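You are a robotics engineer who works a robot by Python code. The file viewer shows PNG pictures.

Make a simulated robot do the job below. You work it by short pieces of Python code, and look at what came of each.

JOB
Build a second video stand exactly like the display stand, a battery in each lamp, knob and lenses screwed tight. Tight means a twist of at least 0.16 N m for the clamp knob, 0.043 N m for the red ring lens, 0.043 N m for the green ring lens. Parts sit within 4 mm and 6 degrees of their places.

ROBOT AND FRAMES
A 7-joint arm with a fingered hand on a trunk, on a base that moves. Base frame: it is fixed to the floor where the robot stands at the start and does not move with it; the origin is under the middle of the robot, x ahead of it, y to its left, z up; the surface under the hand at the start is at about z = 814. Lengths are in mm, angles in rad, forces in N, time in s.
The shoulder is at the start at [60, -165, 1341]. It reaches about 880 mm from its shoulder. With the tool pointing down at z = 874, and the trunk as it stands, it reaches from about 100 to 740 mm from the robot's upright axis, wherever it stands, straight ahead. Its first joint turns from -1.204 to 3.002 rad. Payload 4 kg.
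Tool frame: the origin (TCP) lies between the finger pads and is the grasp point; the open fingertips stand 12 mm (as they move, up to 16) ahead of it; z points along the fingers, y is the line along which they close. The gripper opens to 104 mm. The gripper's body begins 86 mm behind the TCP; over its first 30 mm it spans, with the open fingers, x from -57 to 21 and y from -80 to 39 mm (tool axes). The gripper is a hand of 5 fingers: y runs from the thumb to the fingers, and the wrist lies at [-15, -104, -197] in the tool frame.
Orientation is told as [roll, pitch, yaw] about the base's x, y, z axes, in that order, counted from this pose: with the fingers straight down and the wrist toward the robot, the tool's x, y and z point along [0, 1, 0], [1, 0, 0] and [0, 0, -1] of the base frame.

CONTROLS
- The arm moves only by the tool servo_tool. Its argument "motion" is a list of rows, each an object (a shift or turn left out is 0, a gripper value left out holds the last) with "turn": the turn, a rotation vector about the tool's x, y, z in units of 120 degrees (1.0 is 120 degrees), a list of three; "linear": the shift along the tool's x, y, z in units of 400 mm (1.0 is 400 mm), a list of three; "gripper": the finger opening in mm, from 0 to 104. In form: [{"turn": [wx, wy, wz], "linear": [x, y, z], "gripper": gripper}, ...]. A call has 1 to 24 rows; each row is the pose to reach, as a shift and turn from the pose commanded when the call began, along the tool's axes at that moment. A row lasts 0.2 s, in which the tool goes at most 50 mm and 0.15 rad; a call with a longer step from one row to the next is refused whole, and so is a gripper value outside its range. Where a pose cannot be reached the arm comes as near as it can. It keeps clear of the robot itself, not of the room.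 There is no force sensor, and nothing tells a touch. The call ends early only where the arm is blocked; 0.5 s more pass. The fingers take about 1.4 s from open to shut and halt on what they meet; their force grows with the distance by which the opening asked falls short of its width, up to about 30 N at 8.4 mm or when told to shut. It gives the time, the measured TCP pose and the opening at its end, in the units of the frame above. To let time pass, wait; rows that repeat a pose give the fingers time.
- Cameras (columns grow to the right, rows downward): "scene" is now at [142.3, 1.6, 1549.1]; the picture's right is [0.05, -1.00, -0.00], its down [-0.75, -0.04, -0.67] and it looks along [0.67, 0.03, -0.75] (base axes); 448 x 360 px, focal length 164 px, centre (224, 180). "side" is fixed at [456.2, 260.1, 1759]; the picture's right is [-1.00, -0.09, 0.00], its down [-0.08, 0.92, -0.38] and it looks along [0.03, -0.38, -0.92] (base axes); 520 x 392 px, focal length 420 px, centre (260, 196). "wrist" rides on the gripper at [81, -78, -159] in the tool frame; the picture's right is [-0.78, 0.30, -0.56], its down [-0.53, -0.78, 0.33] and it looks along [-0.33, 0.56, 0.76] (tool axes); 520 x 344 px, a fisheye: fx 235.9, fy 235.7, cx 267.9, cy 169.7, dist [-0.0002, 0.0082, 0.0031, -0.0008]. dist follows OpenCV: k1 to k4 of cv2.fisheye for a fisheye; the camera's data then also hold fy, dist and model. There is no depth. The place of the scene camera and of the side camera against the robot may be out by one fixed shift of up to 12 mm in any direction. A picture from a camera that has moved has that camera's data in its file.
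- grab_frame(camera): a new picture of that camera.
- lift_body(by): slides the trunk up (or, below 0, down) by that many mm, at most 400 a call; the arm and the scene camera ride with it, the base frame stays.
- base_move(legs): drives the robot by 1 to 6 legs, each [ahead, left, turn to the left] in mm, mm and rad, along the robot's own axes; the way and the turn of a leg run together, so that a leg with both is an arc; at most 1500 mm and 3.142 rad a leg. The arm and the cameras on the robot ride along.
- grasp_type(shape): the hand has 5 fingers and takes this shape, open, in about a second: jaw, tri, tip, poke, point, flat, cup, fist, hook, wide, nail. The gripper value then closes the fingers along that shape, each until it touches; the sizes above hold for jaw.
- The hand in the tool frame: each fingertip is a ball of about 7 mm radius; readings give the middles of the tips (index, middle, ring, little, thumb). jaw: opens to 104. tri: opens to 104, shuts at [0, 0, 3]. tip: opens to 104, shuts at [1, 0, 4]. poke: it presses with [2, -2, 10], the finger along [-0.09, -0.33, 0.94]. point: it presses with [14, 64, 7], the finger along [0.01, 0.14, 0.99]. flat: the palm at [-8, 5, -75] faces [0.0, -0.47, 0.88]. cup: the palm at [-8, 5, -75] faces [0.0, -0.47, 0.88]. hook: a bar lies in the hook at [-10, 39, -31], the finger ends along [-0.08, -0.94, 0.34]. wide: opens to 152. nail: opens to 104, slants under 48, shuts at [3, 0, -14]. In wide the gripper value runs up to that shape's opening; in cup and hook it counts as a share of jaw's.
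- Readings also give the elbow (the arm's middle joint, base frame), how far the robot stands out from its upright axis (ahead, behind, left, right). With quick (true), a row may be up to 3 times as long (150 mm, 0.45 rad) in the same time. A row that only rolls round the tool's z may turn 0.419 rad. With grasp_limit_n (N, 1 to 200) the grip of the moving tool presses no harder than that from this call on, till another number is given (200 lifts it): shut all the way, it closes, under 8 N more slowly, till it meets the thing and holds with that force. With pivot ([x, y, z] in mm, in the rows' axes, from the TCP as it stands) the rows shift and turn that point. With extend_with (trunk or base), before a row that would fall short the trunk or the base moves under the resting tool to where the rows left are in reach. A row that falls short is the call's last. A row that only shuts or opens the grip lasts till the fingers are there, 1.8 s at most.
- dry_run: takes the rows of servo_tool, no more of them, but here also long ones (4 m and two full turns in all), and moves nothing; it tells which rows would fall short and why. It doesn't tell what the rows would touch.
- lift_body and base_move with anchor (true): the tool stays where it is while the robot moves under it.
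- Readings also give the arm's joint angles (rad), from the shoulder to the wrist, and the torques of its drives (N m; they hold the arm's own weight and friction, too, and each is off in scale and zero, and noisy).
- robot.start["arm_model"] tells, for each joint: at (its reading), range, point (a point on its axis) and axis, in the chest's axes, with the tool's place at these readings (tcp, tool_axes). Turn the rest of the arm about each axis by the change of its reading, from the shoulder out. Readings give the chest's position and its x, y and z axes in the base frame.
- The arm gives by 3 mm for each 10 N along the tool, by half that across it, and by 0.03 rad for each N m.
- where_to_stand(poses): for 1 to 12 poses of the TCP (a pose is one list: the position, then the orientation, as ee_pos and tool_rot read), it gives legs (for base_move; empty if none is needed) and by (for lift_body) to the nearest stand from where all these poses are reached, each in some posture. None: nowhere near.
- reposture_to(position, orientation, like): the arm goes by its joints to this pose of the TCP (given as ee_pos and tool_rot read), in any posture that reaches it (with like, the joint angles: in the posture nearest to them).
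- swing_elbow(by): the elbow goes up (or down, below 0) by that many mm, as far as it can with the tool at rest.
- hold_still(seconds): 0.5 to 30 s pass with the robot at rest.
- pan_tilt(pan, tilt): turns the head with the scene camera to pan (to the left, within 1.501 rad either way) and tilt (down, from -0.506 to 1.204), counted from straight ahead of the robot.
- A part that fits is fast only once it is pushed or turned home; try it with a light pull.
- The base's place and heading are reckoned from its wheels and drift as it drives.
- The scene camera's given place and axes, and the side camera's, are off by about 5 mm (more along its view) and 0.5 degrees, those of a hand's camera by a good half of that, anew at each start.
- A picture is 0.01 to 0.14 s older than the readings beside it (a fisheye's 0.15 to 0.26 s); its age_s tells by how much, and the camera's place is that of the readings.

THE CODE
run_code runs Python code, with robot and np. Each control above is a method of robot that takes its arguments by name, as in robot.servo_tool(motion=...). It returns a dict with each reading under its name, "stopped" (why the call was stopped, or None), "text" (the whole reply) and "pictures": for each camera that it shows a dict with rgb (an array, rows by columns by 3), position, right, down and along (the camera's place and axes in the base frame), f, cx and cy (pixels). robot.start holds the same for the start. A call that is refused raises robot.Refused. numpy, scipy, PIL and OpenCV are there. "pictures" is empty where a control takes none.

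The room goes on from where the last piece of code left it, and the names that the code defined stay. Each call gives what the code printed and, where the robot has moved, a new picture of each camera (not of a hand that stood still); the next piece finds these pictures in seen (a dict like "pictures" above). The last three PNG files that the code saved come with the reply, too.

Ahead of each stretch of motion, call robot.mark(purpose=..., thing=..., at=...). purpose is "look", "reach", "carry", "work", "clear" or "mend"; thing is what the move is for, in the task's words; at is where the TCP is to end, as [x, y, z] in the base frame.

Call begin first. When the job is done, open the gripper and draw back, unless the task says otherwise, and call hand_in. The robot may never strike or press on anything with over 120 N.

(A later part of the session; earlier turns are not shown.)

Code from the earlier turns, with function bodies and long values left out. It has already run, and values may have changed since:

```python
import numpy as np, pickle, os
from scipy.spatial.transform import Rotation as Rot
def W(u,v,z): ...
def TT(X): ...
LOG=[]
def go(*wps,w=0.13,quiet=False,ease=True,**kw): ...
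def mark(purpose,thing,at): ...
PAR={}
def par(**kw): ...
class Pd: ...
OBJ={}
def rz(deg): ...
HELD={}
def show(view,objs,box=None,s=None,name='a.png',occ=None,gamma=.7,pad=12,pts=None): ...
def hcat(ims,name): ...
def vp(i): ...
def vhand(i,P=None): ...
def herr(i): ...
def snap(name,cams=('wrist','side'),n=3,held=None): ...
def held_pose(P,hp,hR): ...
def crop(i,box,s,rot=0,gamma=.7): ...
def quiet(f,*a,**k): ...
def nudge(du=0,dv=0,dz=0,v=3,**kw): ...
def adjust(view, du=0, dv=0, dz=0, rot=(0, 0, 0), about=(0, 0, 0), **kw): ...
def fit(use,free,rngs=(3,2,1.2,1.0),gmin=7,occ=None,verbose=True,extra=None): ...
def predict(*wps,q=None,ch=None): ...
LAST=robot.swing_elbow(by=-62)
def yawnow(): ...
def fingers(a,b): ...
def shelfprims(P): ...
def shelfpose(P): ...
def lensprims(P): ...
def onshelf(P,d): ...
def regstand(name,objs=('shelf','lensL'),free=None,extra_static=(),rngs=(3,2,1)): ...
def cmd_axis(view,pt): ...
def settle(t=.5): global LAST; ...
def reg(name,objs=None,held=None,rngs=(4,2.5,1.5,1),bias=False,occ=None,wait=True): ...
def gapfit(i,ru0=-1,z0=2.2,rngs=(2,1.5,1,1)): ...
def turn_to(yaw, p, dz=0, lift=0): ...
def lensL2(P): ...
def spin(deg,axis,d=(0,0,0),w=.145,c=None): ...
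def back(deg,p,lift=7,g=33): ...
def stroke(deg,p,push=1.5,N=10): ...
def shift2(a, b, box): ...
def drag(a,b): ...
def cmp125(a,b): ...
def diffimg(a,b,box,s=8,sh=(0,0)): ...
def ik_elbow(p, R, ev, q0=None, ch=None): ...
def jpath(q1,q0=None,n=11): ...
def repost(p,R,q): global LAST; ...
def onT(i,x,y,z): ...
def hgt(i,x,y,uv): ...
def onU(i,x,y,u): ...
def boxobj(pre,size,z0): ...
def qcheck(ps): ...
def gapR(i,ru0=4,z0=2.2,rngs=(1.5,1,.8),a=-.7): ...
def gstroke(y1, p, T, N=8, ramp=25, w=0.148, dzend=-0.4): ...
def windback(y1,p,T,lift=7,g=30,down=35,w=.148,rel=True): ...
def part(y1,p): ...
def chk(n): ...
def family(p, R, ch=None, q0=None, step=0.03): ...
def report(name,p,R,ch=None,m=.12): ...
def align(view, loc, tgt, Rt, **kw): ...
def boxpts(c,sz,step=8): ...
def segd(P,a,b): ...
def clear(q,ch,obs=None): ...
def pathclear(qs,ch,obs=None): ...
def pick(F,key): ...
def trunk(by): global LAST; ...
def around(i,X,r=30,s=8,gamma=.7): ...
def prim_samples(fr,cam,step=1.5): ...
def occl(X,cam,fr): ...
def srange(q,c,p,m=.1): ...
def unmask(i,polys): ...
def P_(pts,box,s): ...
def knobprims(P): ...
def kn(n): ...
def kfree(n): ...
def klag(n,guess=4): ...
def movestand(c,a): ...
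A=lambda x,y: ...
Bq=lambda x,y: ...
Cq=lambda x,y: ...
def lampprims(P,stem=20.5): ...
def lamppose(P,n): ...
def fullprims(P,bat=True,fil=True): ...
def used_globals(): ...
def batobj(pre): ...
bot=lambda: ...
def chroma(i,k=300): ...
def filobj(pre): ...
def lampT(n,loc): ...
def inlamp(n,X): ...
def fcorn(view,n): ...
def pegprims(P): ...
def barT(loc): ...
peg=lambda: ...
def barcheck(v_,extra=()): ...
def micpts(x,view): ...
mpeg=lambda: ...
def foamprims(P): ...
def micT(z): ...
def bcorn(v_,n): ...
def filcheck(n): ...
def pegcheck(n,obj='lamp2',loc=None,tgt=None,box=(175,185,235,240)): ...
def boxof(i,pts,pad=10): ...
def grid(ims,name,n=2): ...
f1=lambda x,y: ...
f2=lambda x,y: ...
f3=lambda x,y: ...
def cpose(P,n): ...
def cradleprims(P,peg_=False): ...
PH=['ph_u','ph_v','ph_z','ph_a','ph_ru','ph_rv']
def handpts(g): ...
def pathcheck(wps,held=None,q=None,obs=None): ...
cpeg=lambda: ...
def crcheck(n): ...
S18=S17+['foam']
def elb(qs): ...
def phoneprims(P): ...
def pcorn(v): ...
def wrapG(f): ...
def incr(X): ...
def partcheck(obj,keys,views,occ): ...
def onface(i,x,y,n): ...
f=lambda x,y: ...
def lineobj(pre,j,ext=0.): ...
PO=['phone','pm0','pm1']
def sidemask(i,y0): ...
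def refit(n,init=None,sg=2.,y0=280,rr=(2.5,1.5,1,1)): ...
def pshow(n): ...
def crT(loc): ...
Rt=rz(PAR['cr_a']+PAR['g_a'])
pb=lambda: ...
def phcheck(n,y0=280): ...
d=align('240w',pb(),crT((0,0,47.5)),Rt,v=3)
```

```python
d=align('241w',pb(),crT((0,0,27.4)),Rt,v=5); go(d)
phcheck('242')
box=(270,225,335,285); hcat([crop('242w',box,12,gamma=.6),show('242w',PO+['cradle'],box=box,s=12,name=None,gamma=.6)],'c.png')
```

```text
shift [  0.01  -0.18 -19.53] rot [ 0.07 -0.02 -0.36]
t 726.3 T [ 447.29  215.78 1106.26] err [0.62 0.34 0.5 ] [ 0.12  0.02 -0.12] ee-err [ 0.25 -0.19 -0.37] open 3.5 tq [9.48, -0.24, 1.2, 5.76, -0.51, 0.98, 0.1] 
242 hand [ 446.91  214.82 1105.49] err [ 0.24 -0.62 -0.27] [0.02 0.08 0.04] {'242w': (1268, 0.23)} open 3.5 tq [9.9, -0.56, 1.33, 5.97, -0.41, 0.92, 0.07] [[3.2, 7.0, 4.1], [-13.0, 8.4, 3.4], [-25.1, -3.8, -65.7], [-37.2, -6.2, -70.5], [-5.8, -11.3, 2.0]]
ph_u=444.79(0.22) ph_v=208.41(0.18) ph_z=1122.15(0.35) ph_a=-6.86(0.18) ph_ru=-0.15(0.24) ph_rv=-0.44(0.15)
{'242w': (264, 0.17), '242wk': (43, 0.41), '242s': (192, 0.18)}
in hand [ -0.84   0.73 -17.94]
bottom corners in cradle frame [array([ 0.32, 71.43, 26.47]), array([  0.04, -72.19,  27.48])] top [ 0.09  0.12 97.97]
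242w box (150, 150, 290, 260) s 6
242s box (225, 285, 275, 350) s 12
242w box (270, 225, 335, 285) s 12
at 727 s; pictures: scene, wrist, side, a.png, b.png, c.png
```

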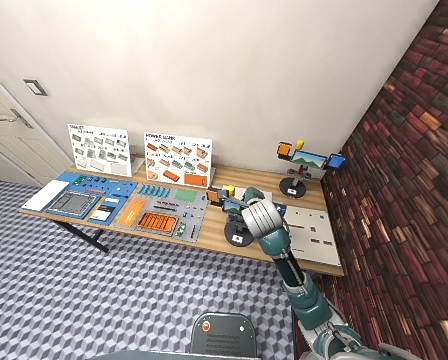

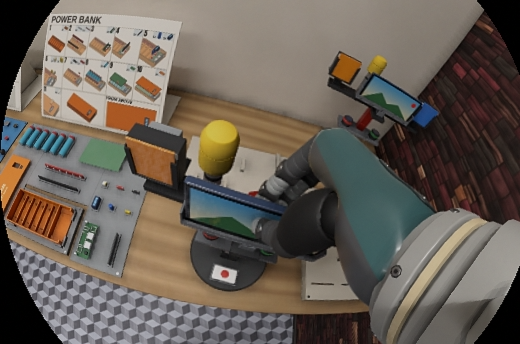

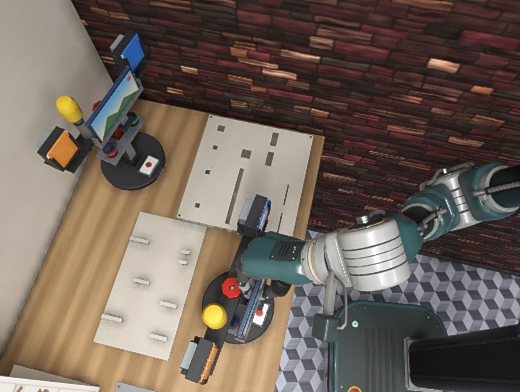

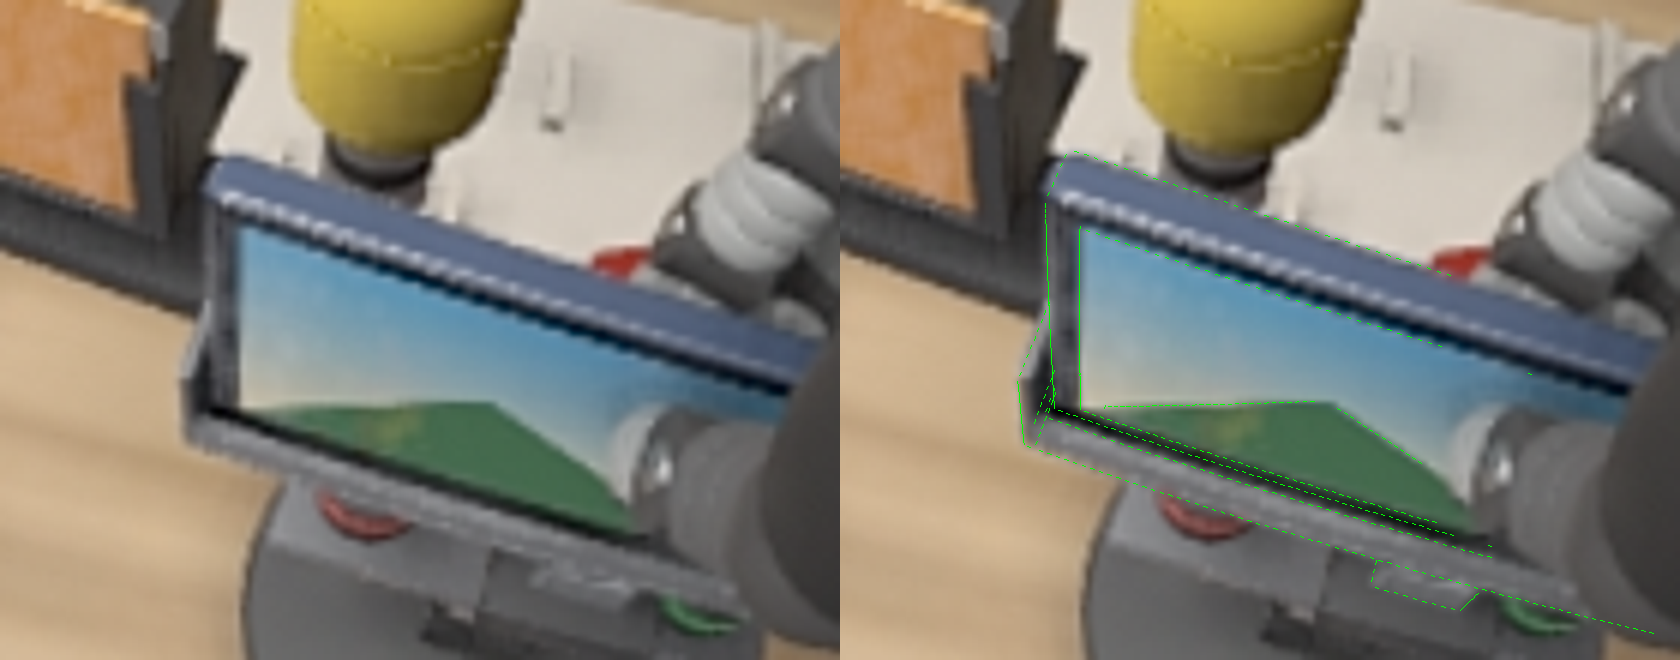

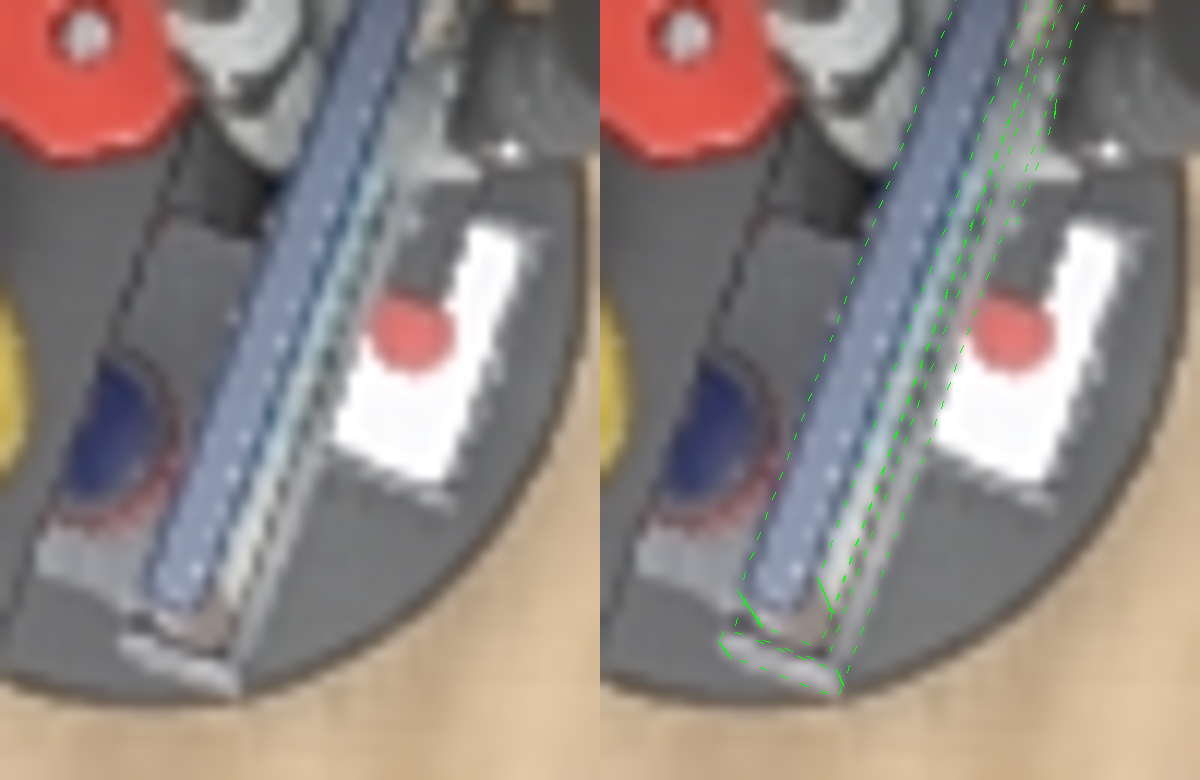

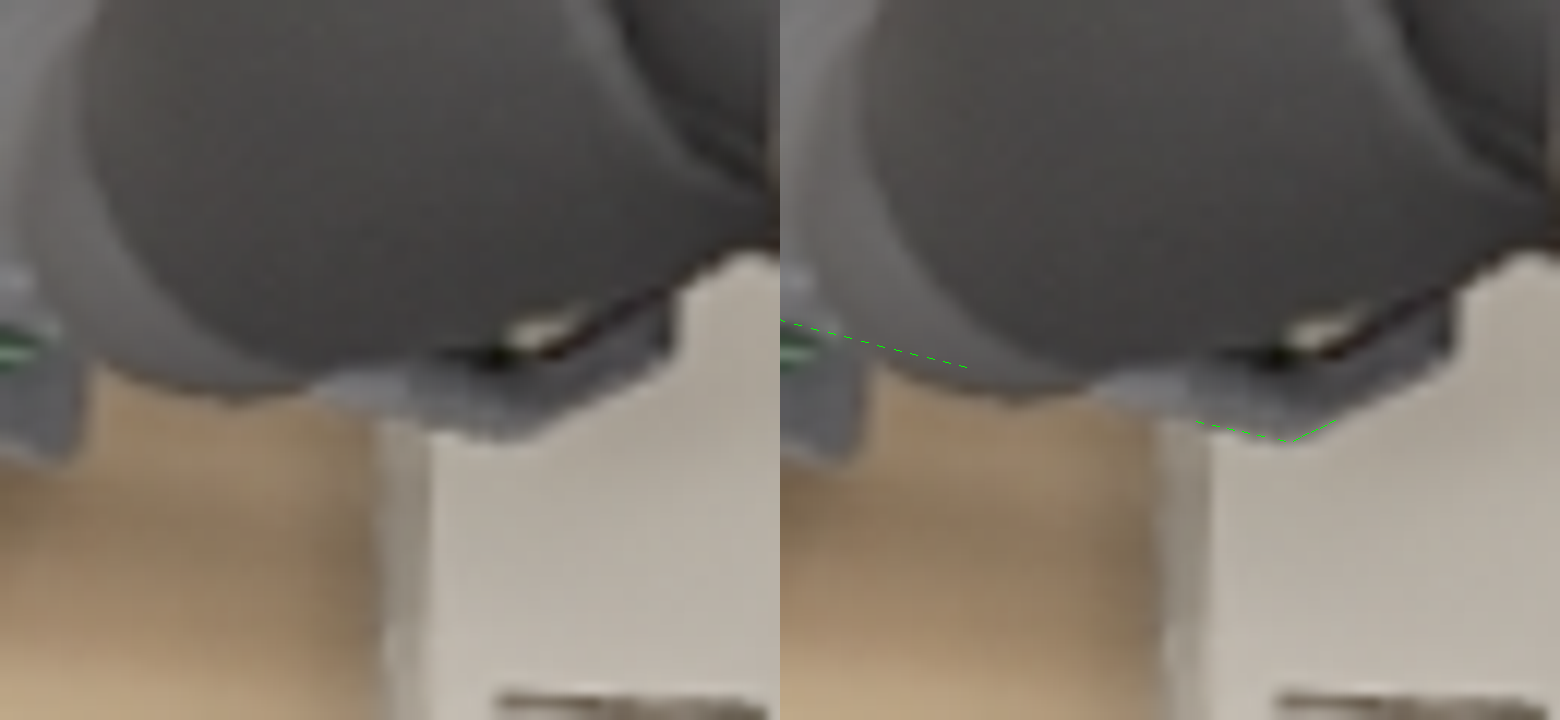

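```python
d=align('242w',pb(),crT((0,0,21.8)),Rt,v=1.6)
mark('work','phone',d['p']-W(0,0,5)); go(d)
phcheck('243')
```

```text
shift [-0.1   0.42 -5.17] rot [0.2  0.42 0.11]
t 727.9 T [ 446.61  215.1  1101.61] err [-0.36 -0.57  1.01] [-0.15  0.09 -0.14] ee-err [0.78 0.9  1.4 ] open 3.5 tq [10.19, -0.51, 1.57, 5.71, -0.3, 0.87, 0.03] 
243 hand [ 447.38  214.93 1101.83] err [ 0.41 -0.74  1.22] [-0.22  0.17 -0.08] {'243w': (1285, 0.23)} open 3.5 tq [9.37, 0.56, 1.72, 5.67, -0.41, 0.96, 0.1] [[3.2, 7.0, 4.1], [-13.0, 8.4, 3.4], [-25.1, -3.8, -65.7], [-37.2, -6.2, -70.5], [-5.8, -11.3, 2.0]]
ph_u=445.63(0.22) ph_v=208.46(0.20) ph_z=1118.57(0.39) ph_a=-6.95(0.18) ph_ru=-0.29(0.26) ph_rv=0.63(0.14)
{'243w': (308, 0.19), '243wk': (43, 0.33), '243s': (198, 0.29)}
in hand [ -0.84   0.98 -17.99]
bottom corners in cradle frame [array([-0.1 , 71.39, 22.71]), array([ -0.59, -72.23,  24.09])] top [ 0.9   0.26 94.39]
243w box (150, 150, 290, 260) s 6
243s box (225, 285, 275, 350) s 12
at 728 s; pictures: scene, wrist, side, a.png, b.png
```

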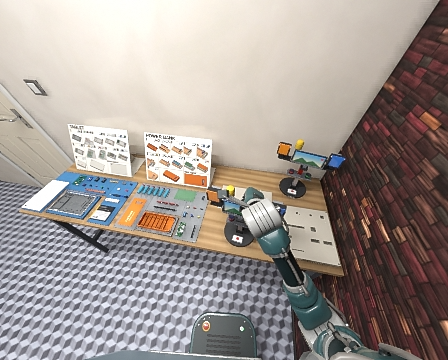

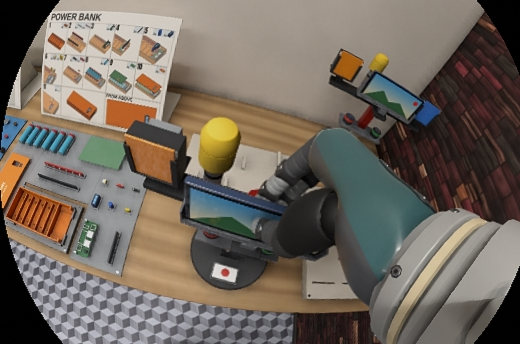

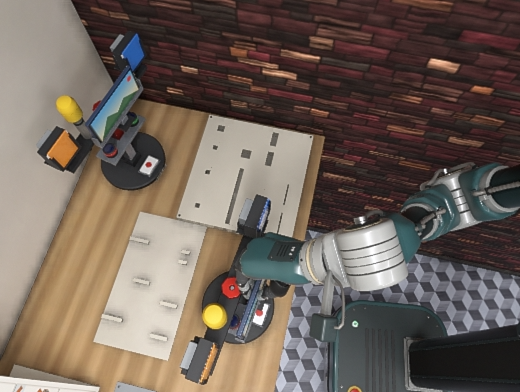

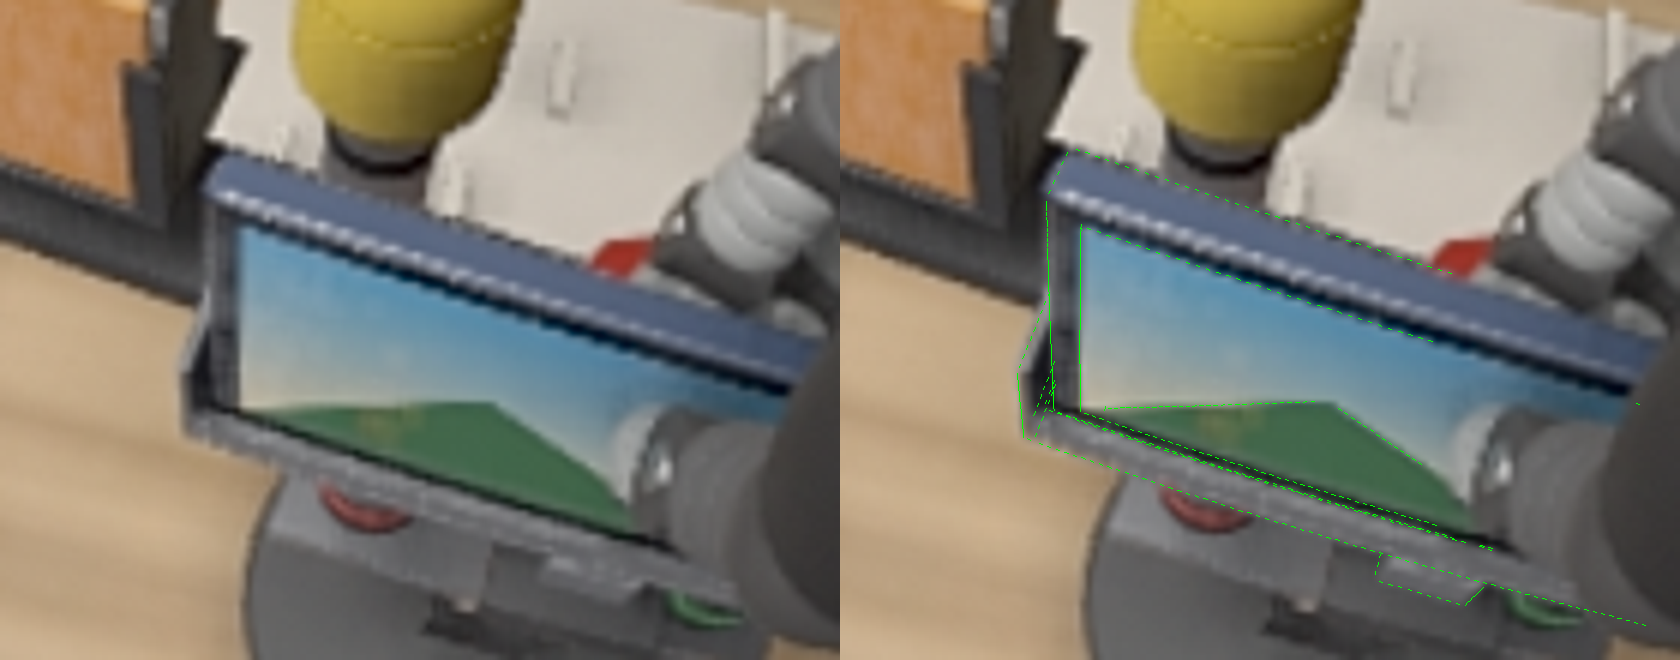

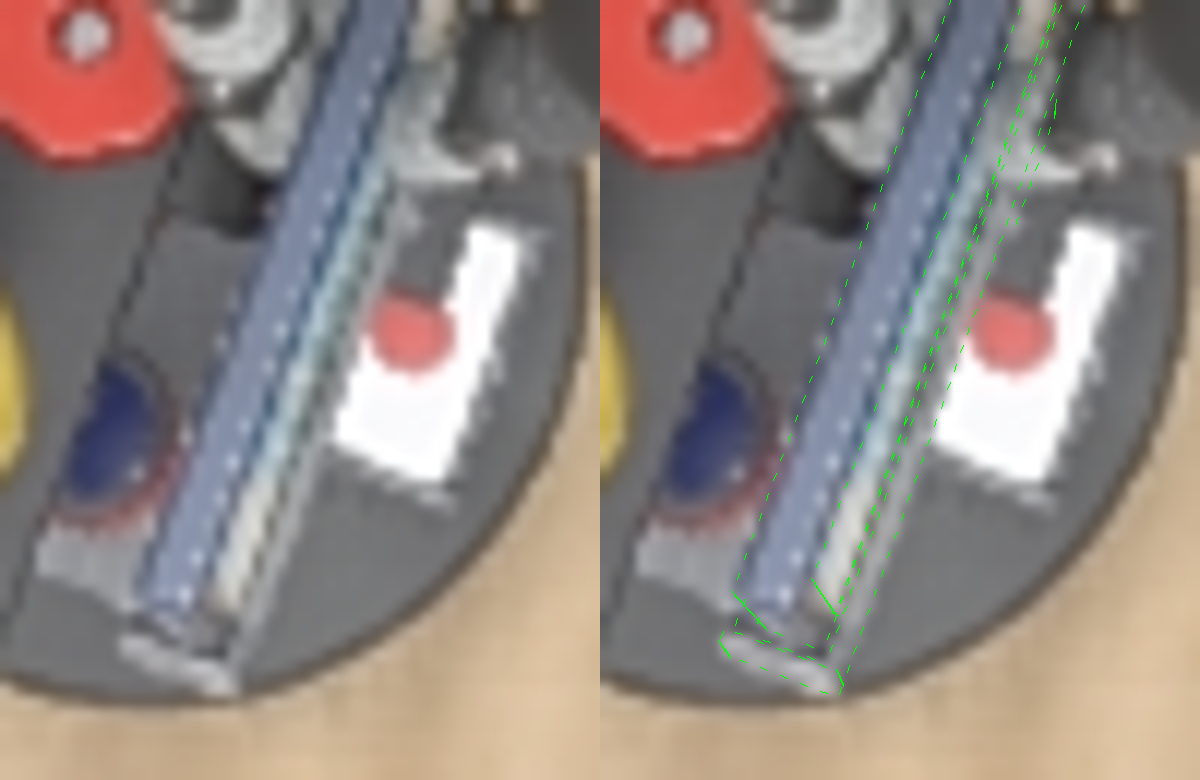

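```python
d=adjust('243w',0.2,0.25,-3.3,rot=(0.25,-0.2,0.1),about=pb(),v=1.5); go(d)
phcheck('244')
```

```text
t 729.2 T [ 446.46  214.63 1098.18] err [-0.51 -1.06  0.84] [-0.22 -0.06 -0.26] ee-err [ 0.13 -0.22  0.56] open 3.5 tq [9.32, 0.77, 1.32, 6.01, -0.49, 1.0, 0.08] 
244 hand [ 447.08  214.7  1097.56] err [ 0.11 -0.99  0.22] [-0.28 -0.01 -0.17] {'244w': (1331, 0.23)} open 3.5 tq [9.61, 0.35, 1.43, 5.99, -0.44, 0.93, 0.07] [[3.2, 7.0, 4.1], [-13.0, 8.4, 3.4], [-25.1, -3.8, -65.7], [-37.2, -6.2, -70.5], [-5.8, -11.3, 2.0]]
ph_u=445.54(0.23) ph_v=208.24(0.20) ph_z=1113.94(0.38) ph_a=-6.88(0.19) ph_ru=-0.11(0.26) ph_rv=0.50(0.15)
{'244w': (278, 0.15), '244wk': (44, 0.27), '244s': (197, 0.35)}
in hand [ -0.82   1.25 -17.62]
bottom corners in cradle frame [array([-0.1 , 71.36, 18.31]), array([ -0.45, -72.25,  19.23])] top [ 0.81  0.01 89.76]
244w box (150, 150, 290, 260) s 6
244s box (225, 285, 275, 350) s 12
at 730 s; pictures: scene, wrist, side, a.png, b.png
```

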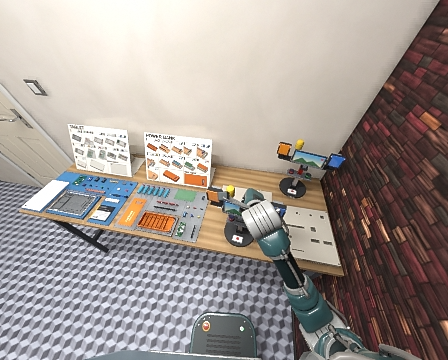

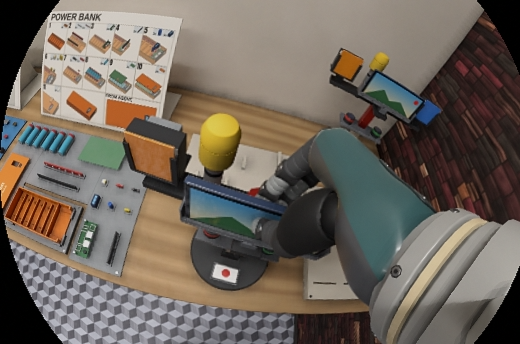

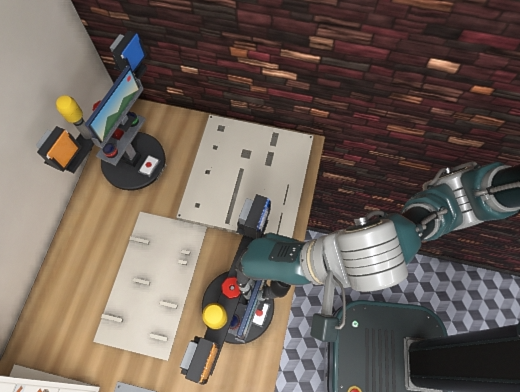

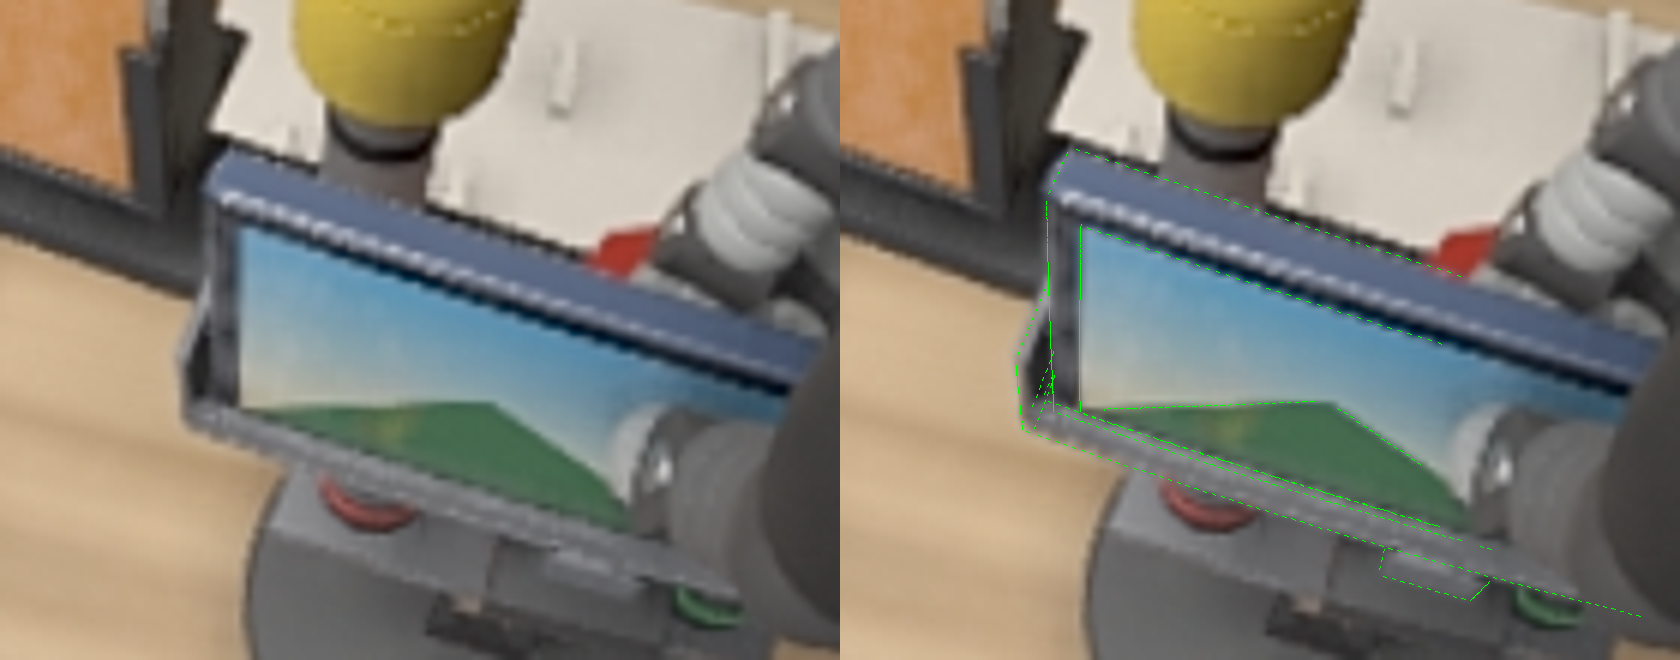

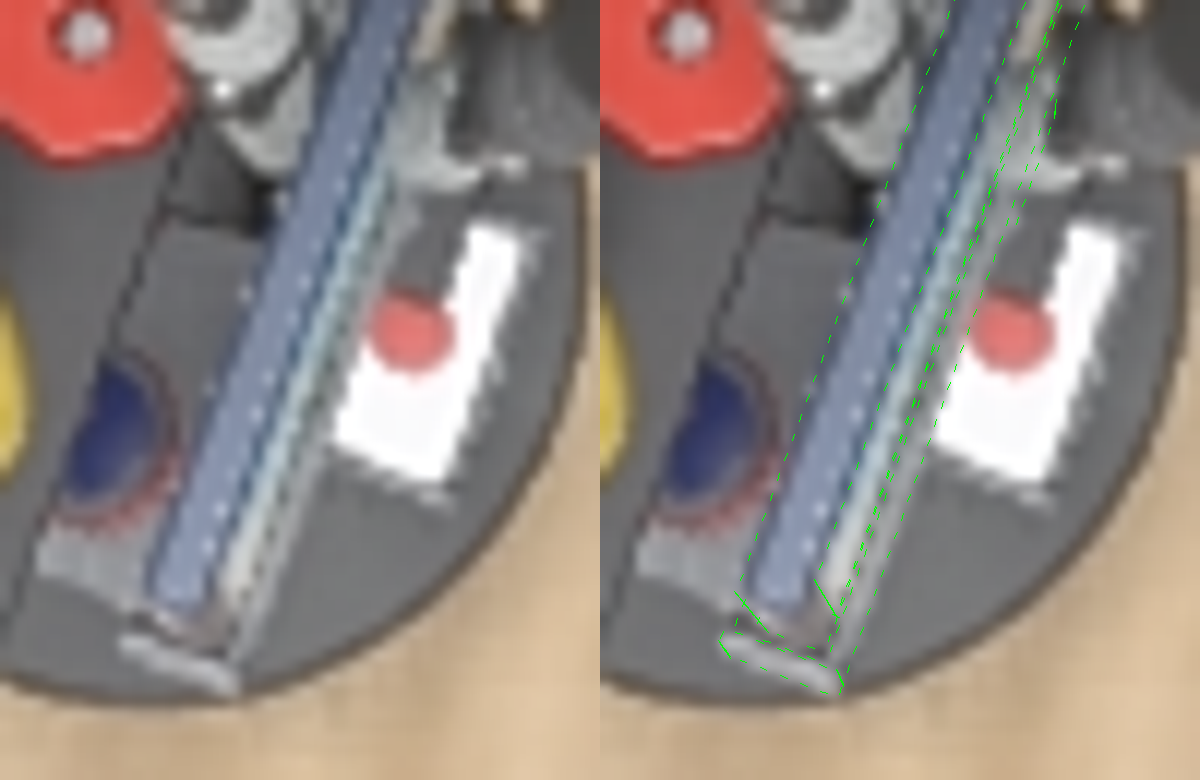

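```python
d=adjust('244w',0.1,0.2,-1.5,rot=(0.15,-0.3,0.0),about=pb(),v=1.5); go(d,dict(p=d['p']+W(0,0,-4.0),v=1.5))
phcheck('245')
```

```text
t 731.0 T [ 446.64  214.47 1093.7 ] err [-0.14 -1.28  1.83] [ 0.07 -0.07 -0.09] ee-err [ 0.9  -0.09  2.63] open 1.7 tq [7.24, 1.0, 0.99, 4.1, -0.28, 0.51, -0.07] 
245 hand [ 446.91  214.04 1093.65] err [ 0.13 -1.71  1.78] [-0.03  0.06 -0.11] {'245w': (1349, 0.23)} open 1.5 tq [8.24, 0.73, 0.9, 4.3, -0.18, 0.58, -0.07] [[9.5, 5.7, 4.0], [-4.7, 6.9, 2.8], [-25.1, -3.8, -65.7], [-37.2, -6.2, -70.5], [-3.1, -10.2, 1.5]]
ph_u=445.54(0.22) ph_v=208.27(0.20) ph_z=1110.82(0.36) ph_a=-6.83(0.19) ph_ru=-0.11(0.29) ph_rv=-0.25(0.15)
{'245w': (270, 0.24), '245wk': (42, 0.5), '245s': (173, 0.24)}
in hand [  0.25   1.35 -18.11]
bottom corners in cradle frame [array([ 0.73, 71.38, 15.17]), array([  0.53, -72.24,  16.1 ])] top [ 0.79  0.03 86.63]
245w box (150, 150, 290, 260) s 6
245s box (225, 285, 275, 350) s 12
at 732 s; pictures: scene, wrist, side, a.png, b.png
```

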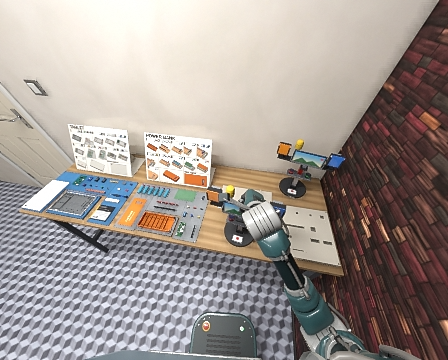

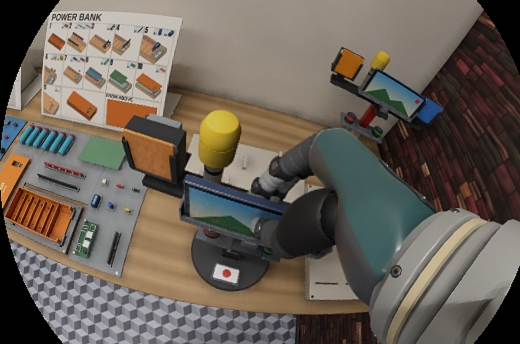

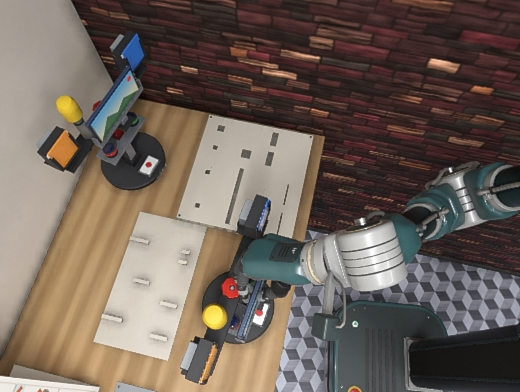

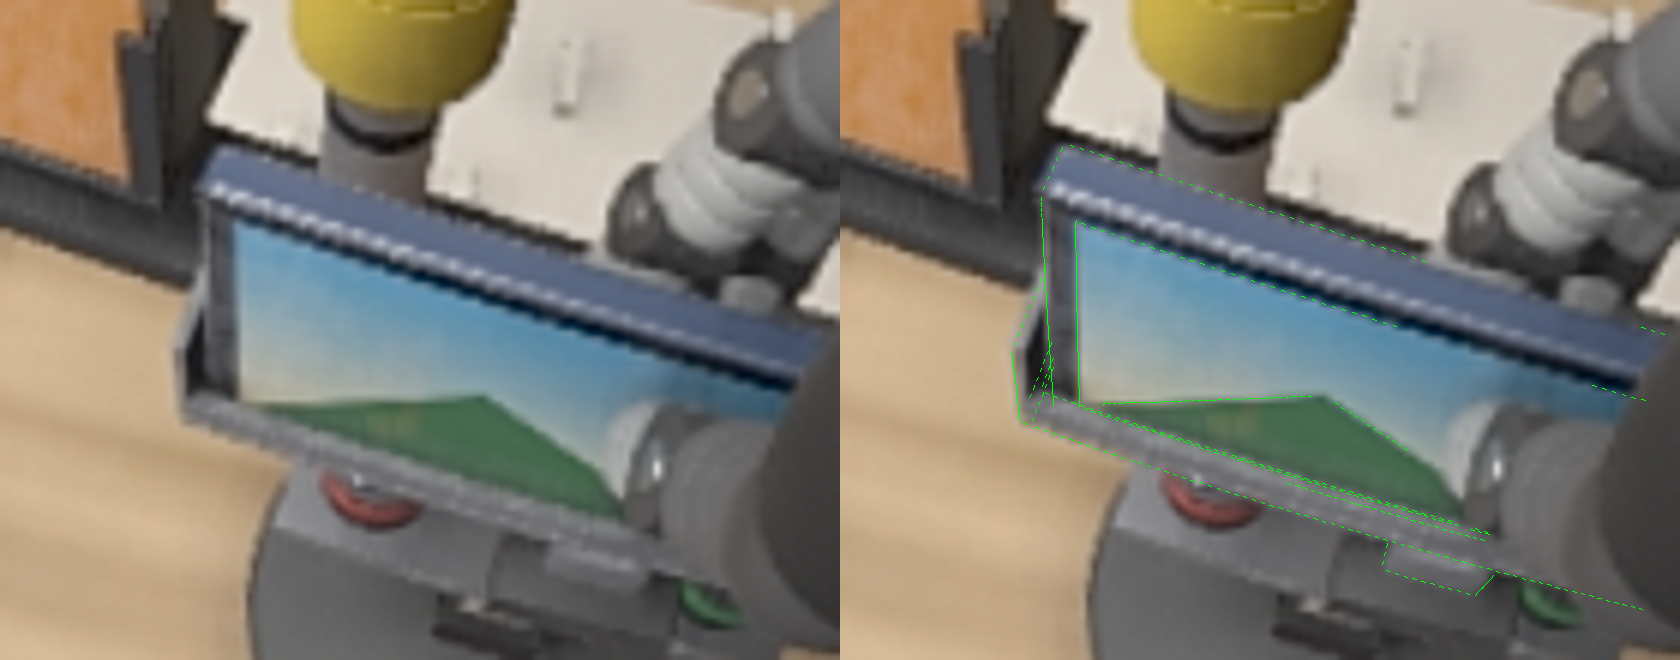

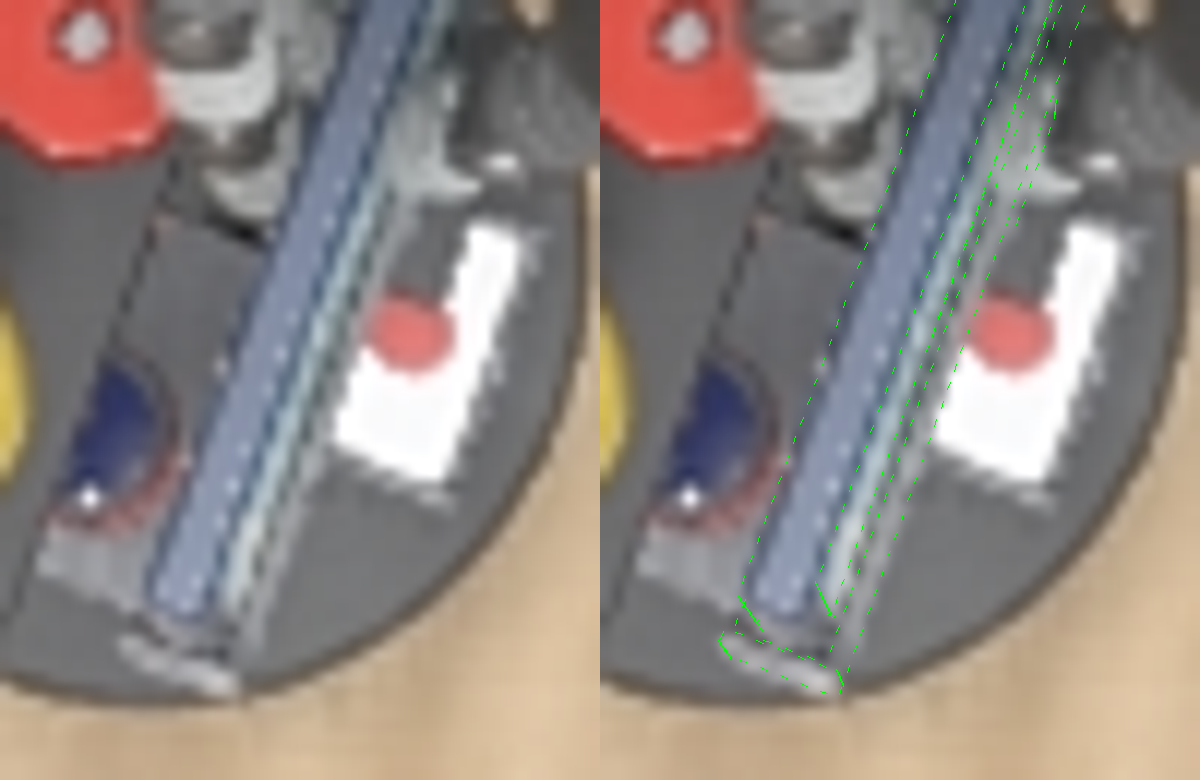

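```python
nudge(dz=-1.5,v=1.2); print(LAST['fingertips'])
nudge(dz=6.3,v=2)
phcheck('246')
```

```text
t 732.1 T [ 446.72  214.89 1093.6 ] err [-0.06 -0.86  3.23] [ 0.03 -0.11 -0.05] ee-err [0.98 0.02 3.83] open 1.8 tq [6.81, 0.48, 0.31, 3.46, -0.08, 0.41, 0.01] 
[[10.2, 6.9, 4.0], [-6.8, 6.9, 3.8], [-25.1, -3.8, -65.7], [-37.2, -6.2, -70.5], [-2.3, -10.5, 1.8]]
t 733.4 T [ 447.61  214.9  1095.34] err [ 0.83 -0.85 -1.33] [-0.07  0.04  0.03] ee-err [0.54 0.26 0.43] open 1.4 tq [9.68, 0.66, 1.68, 6.3, -0.44, 1.03, 0.1] 
246 hand [ 447.17  214.95 1096.19] err [ 0.39 -0.8  -0.48] [-0.19  0.08  0.19] {'246w': (1310, 0.22)} open 1.4 tq [9.59, 0.53, 1.57, 6.01, -0.48, 1.02, 0.13] [[9.9, 7.5, 5.2], [-6.8, 6.9, 3.8], [-25.1, -3.8, -65.7], [-37.2, -6.2, -70.5], [-2.7, -10.9, 2.2]]
ph_u=446.00(0.21) ph_v=210.10(0.22) ph_z=1113.45(0.39) ph_a=-7.55(0.20) ph_ru=-1.23(0.29) ph_rv=0.54(0.16)
{'246w': (278, 0.25), '246wk': (42, 0.36), '246s': (178, 0.5)}
in hand [  1.11   1.32 -17.89]
bottom corners in cradle frame [array([ 0.87, 71.85, 16.42]), array([ -1.11, -71.71,  20.17])] top [ 1.04  1.9  89.26]
246w box (150, 150, 290, 260) s 6
246s box (225, 285, 275, 350) s 12
at 734 s; pictures: scene, wrist, side, a.png, b.png
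```

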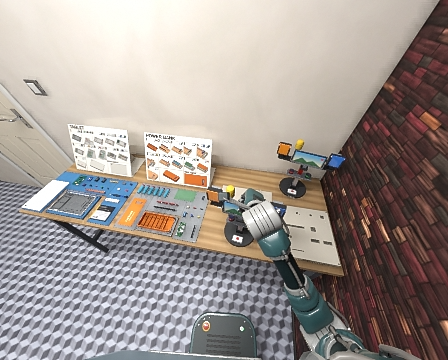

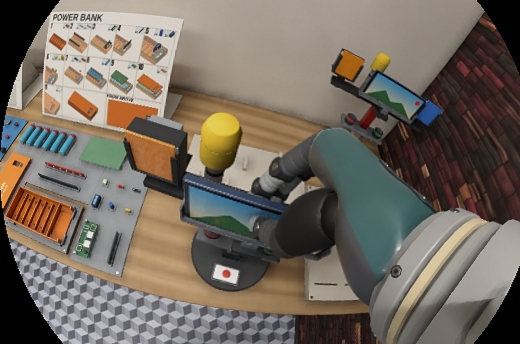

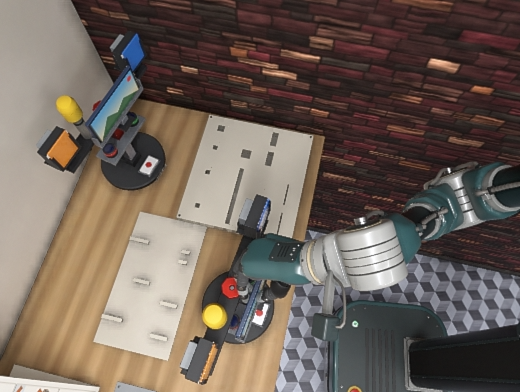

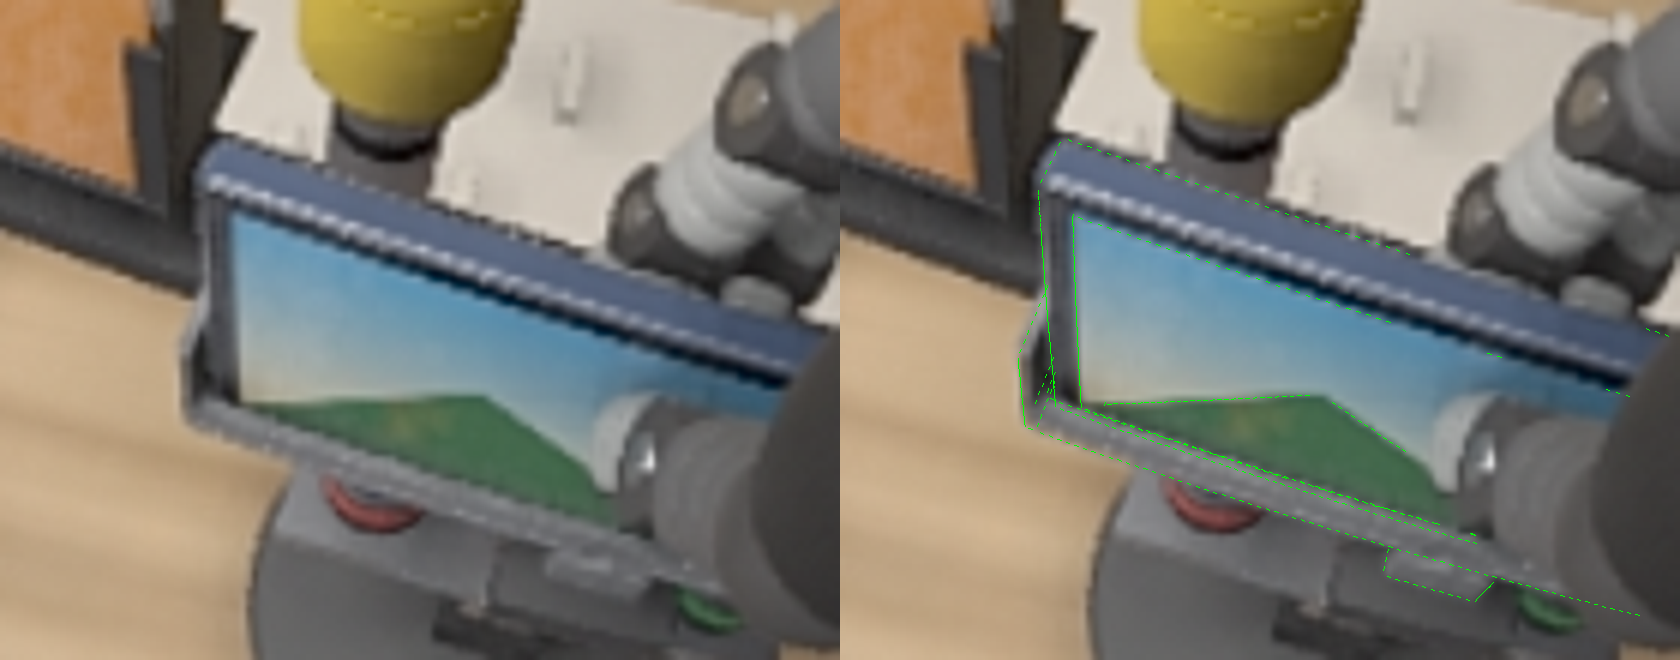

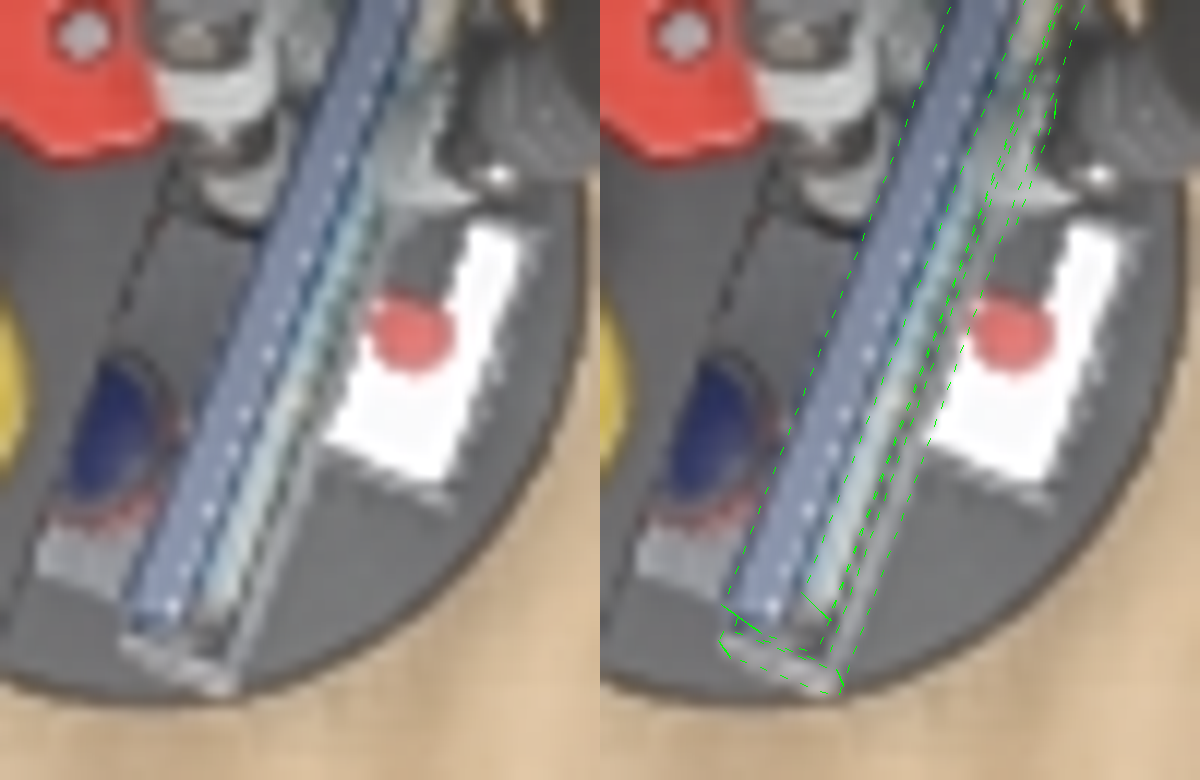

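```python
for j,(c,l) in enumerate(LOG):
    p=TT(c['p'])
    if abs(p[0]-494)<25 and abs(p[1]-262)<25 and p[2]>1050:
        e=TT(l['ee_pos']); print(j,round(l['time_s'],1),p.round(1),round(c['g'],1),'z',e[2].round(1),'lag',(e[2]-p[2]).round(1),l['opening'],l['joint torques'])
print({k:round(v,2) for k,v in PAR.items() if k.startswith(('fm_','df_','m_'))})
```

```text
257 562.0 [ 492.5  260.3 1115. ] 0.0 z 1114.5 lag -0.5 13.0 [13.92, -0.71, 2.93, 4.78, -0.46, 0.72, 0.09]
258 563.3 [ 492.5  261.3 1110.2] 0.0 z 1110.4 lag 0.2 13.0 [14.21, -0.74, 3.14, 4.62, -0.32, 0.76, 0.02]
259 565.0 [ 493.3  260.7 1104.7] 0.0 z 1108.3 lag 3.6 11.7 [11.17, 0.15, 1.99, 2.76, 0.05, 0.13, 0.01]
260 566.3 [ 493.3  260.7 1109.3] 0.0 z 1108.9 lag -0.4 11.6 [13.74, -0.69, 2.79, 5.28, -0.48, 0.68, 0.09]
261 567.3 [ 492.7  261.1 1110. ] 0.0 z 1109.7 lag -0.3 11.6 [14.83, -1.33, 2.9, 5.11, -0.48, 0.58, 0.04]
262 568.7 [ 492.1  261.1 1106.8] 0.0 z 1105.8 lag -1.0 11.1 [13.82, -1.33, 3.06, 5.2, -0.34, 0.66, 0.09]
263 570.2 [ 492.1  261.1 1092.3] 0.0 z 1092.9 lag 0.6 11.0 [13.7, -0.61, 2.78, 5.18, -0.33, 0.6, 0.07]
264 571.0 [ 492.1  261.1 1088.3] 0.0 z 1089.2 lag 0.9 13.3 [11.42, 0.01, 2.21, 3.85, -0.21, 0.34, 0.08]
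265 571.9 [ 492.1  261.1 1087. ] 0.0 z 1089.1 lag 2.1 13.3 [11.52, -0.47, 2.06, 3.17, -0.18, 0.25, 0.04]
266 572.7 [ 492.1  261.1 1094.3] 0.0 z 1090.7 lag -3.6 12.7 [17.01, -2.05, 4.37, 6.66, -0.71, 0.94, 0.02]
267 573.9 [ 492.1  261.1 1091.5] 30 z 1091.9 lag 0.4 14.5 [14.37, -1.21, 3.31, 4.86, -0.3, 0.48, 0.02]
272 587.9 [ 493.6  263.7 1156.5] 0.0 z 1156.9 lag 0.4 24.5 [15.83, 0.74, 4.38, 4.02, 0.22, 0.8, 0.13]
273 589.1 [ 494.   264.3 1151.7] 0.0 z 1151.7 lag 0.0 24.5 [16.23, 0.6, 4.24, 3.75, 0.17, 0.79, 0.04]
274 590.9 [ 492.9  263.9 1148.1] 0.0 z 1148.9 lag 0.8 24.5 [15.18, 1.78, 4.32, 3.66, 0.21, 0.73, 0.01]
275 592.3 [ 493.6  264.5 1143.1] 0.0 z 1142.2 lag -0.9 23.5 [15.16, 0.56, 4.11, 4.33, 0.19, 0.73, 0.12]
276 593.2 [ 493.6  264.5 1131.1] 0.0 z 1131.2 lag 0.1 23.5 [15.53, 1.34, 4.12, 3.95, 0.23, 0.76, 0.02]
277 594.8 [ 493.4  264.3 1124.8] 0.0 z 1127.1 lag 2.3 24.2 [13.01, 0.96, 2.63, 3.44, 0.44, 0.21, 0.09]
278 595.7 [ 493.4  264.3 1123.5] 0.0 z 1127.0 lag 3.5 23.5 [13.36, 1.34, 2.75, 2.82, 0.35, 0.14, 0.06]
279 596.8 [ 493.4  264.3 1130.8] 0.0 z 1129.5 lag -1.3 23.7 [15.9, 0.85, 4.34, 4.14, 0.41, 0.6, 0.06]
280 598.0 [ 493.4  264.3 1135.8] 0.0 z 1135.6 lag -0.2 23.8 [14.86, 1.64, 4.37, 4.31, 0.38, 0.64, 0.06]
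281 599.0 [ 493.1  264.3 1152.3] 0.0 z 1152.1 lag -0.2 23.7 [15.99, 0.32, 4.39, 3.71, 0.27, 0.7, 0.11]
282 600.5 [ 493.8  264.7 1147.8] 0.0 z 1148.8 lag 1.0 23.7 [15.38, 0.36, 4.03, 3.75, 0.2, 0.83, 0.06]
283 602.3 [ 493.8  264.7 1121.8] 0.0 z 1126.7 lag 4.9 25.2 [12.59, 1.58, 2.41, 2.19, 0.13, 0.12, -0.01]
284 603.9 [ 493.8  264.7 1131.8] 0.0 z 1131.7 lag -0.1 23.7 [16.04, 0.76, 4.43, 4.05, 0.43, 0.69, 0.1]
285 605.5 [ 493.6  264.4 1125.8] 0.0 z 1126.4 lag 0.6 23.8 [13.45, 1.58, 3.4, 4.01, 0.37, 0.35, 0.14]
286 606.2 [ 493.6  264.4 1127. ] 44 z 1127.4 lag 0.4 29.0 [15.29, 1.55, 4.14, 4.47, 0.34, 0.56, 0.08]
{'m_u': 494.34, 'm_v': 261.91, 'm_z': 1023.62, 'm_a': -5.0, 'm_D': 19.81, 'm_L': 72.0, 'm_d': 13.92, 'm_t': 94.33, 'fm_u': 495.33, 'fm_v': 262.47, 'fm_z': 1094.39, 'fm_ru': 0.11, 'fm_rv': -0.09, 'fm_D': 33.78, 'fm_d': 25.92, 'fm_H': 42.7, 'fm_h1': 36.04, 'm_ru': -0.15, 'm_rv': -0.18, 'm_r1': 50.82, 'm_r2': 56.45, 'm_rD': 19.92, 'df_u': 846.26, 'df_v': -26.02, 'df_z': 1095.77}
at 734 s; pictures: none, as the robot has not moved
```

```python
d=align('246w',pb(),crT((0,-0.2,35)),Rt,v=4)
mark('mend','phone',d['p']); go(d)
phcheck('247')
```

```text
shift [-0.03 -0.34 16.7 ] rot [ 1.15 -0.69  0.8 ]
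t 735.5 T [ 446.69  215.39 1113.13] err [ 0.67  1.04 -0.38] [ 0.13 -0.15  0.02] ee-err [0.55 0.55 1.59] open 1.6 tq [9.2, 0.27, 1.6, 6.0, -0.38, 1.0, 0.07] 
247 hand [ 446.82  214.04 1114.14] err [ 0.8  -0.31  0.63] [-0.01 -0.12  0.13] {'247w': (1119, 0.19)} open 2.3 tq [9.51, 0.7, 1.63, 5.8, -0.34, 1.0, 0.06] [[7.9, 7.4, 4.8], [-10.7, 5.4, 2.7], [-25.1, -3.8, -65.7], [-37.2, -6.2, -70.5], [4.6, -11.5, 2.8]]
ph_u=445.37(0.26) ph_v=206.88(0.22) ph_z=1134.36(0.46) ph_a=-5.75(0.25) ph_ru=2.05(0.31) ph_rv=0.77(0.18)
{'247w': (155, 0.39), '247wk': (9, 0.41), '247s': (164, 0.39)}
in hand [  0.48   1.92 -21.41]
bottom corners in cradle frame [array([-1.75, 72.7 , 41.49]), array([  0.68, -70.83,  36.98])] top [  0.93  -1.27 110.19]
247w box (150, 150, 290, 260) s 6
247s box (225, 285, 275, 350) s 12
at 736 s; pictures: scene, wrist, side, a.png, b.png
```

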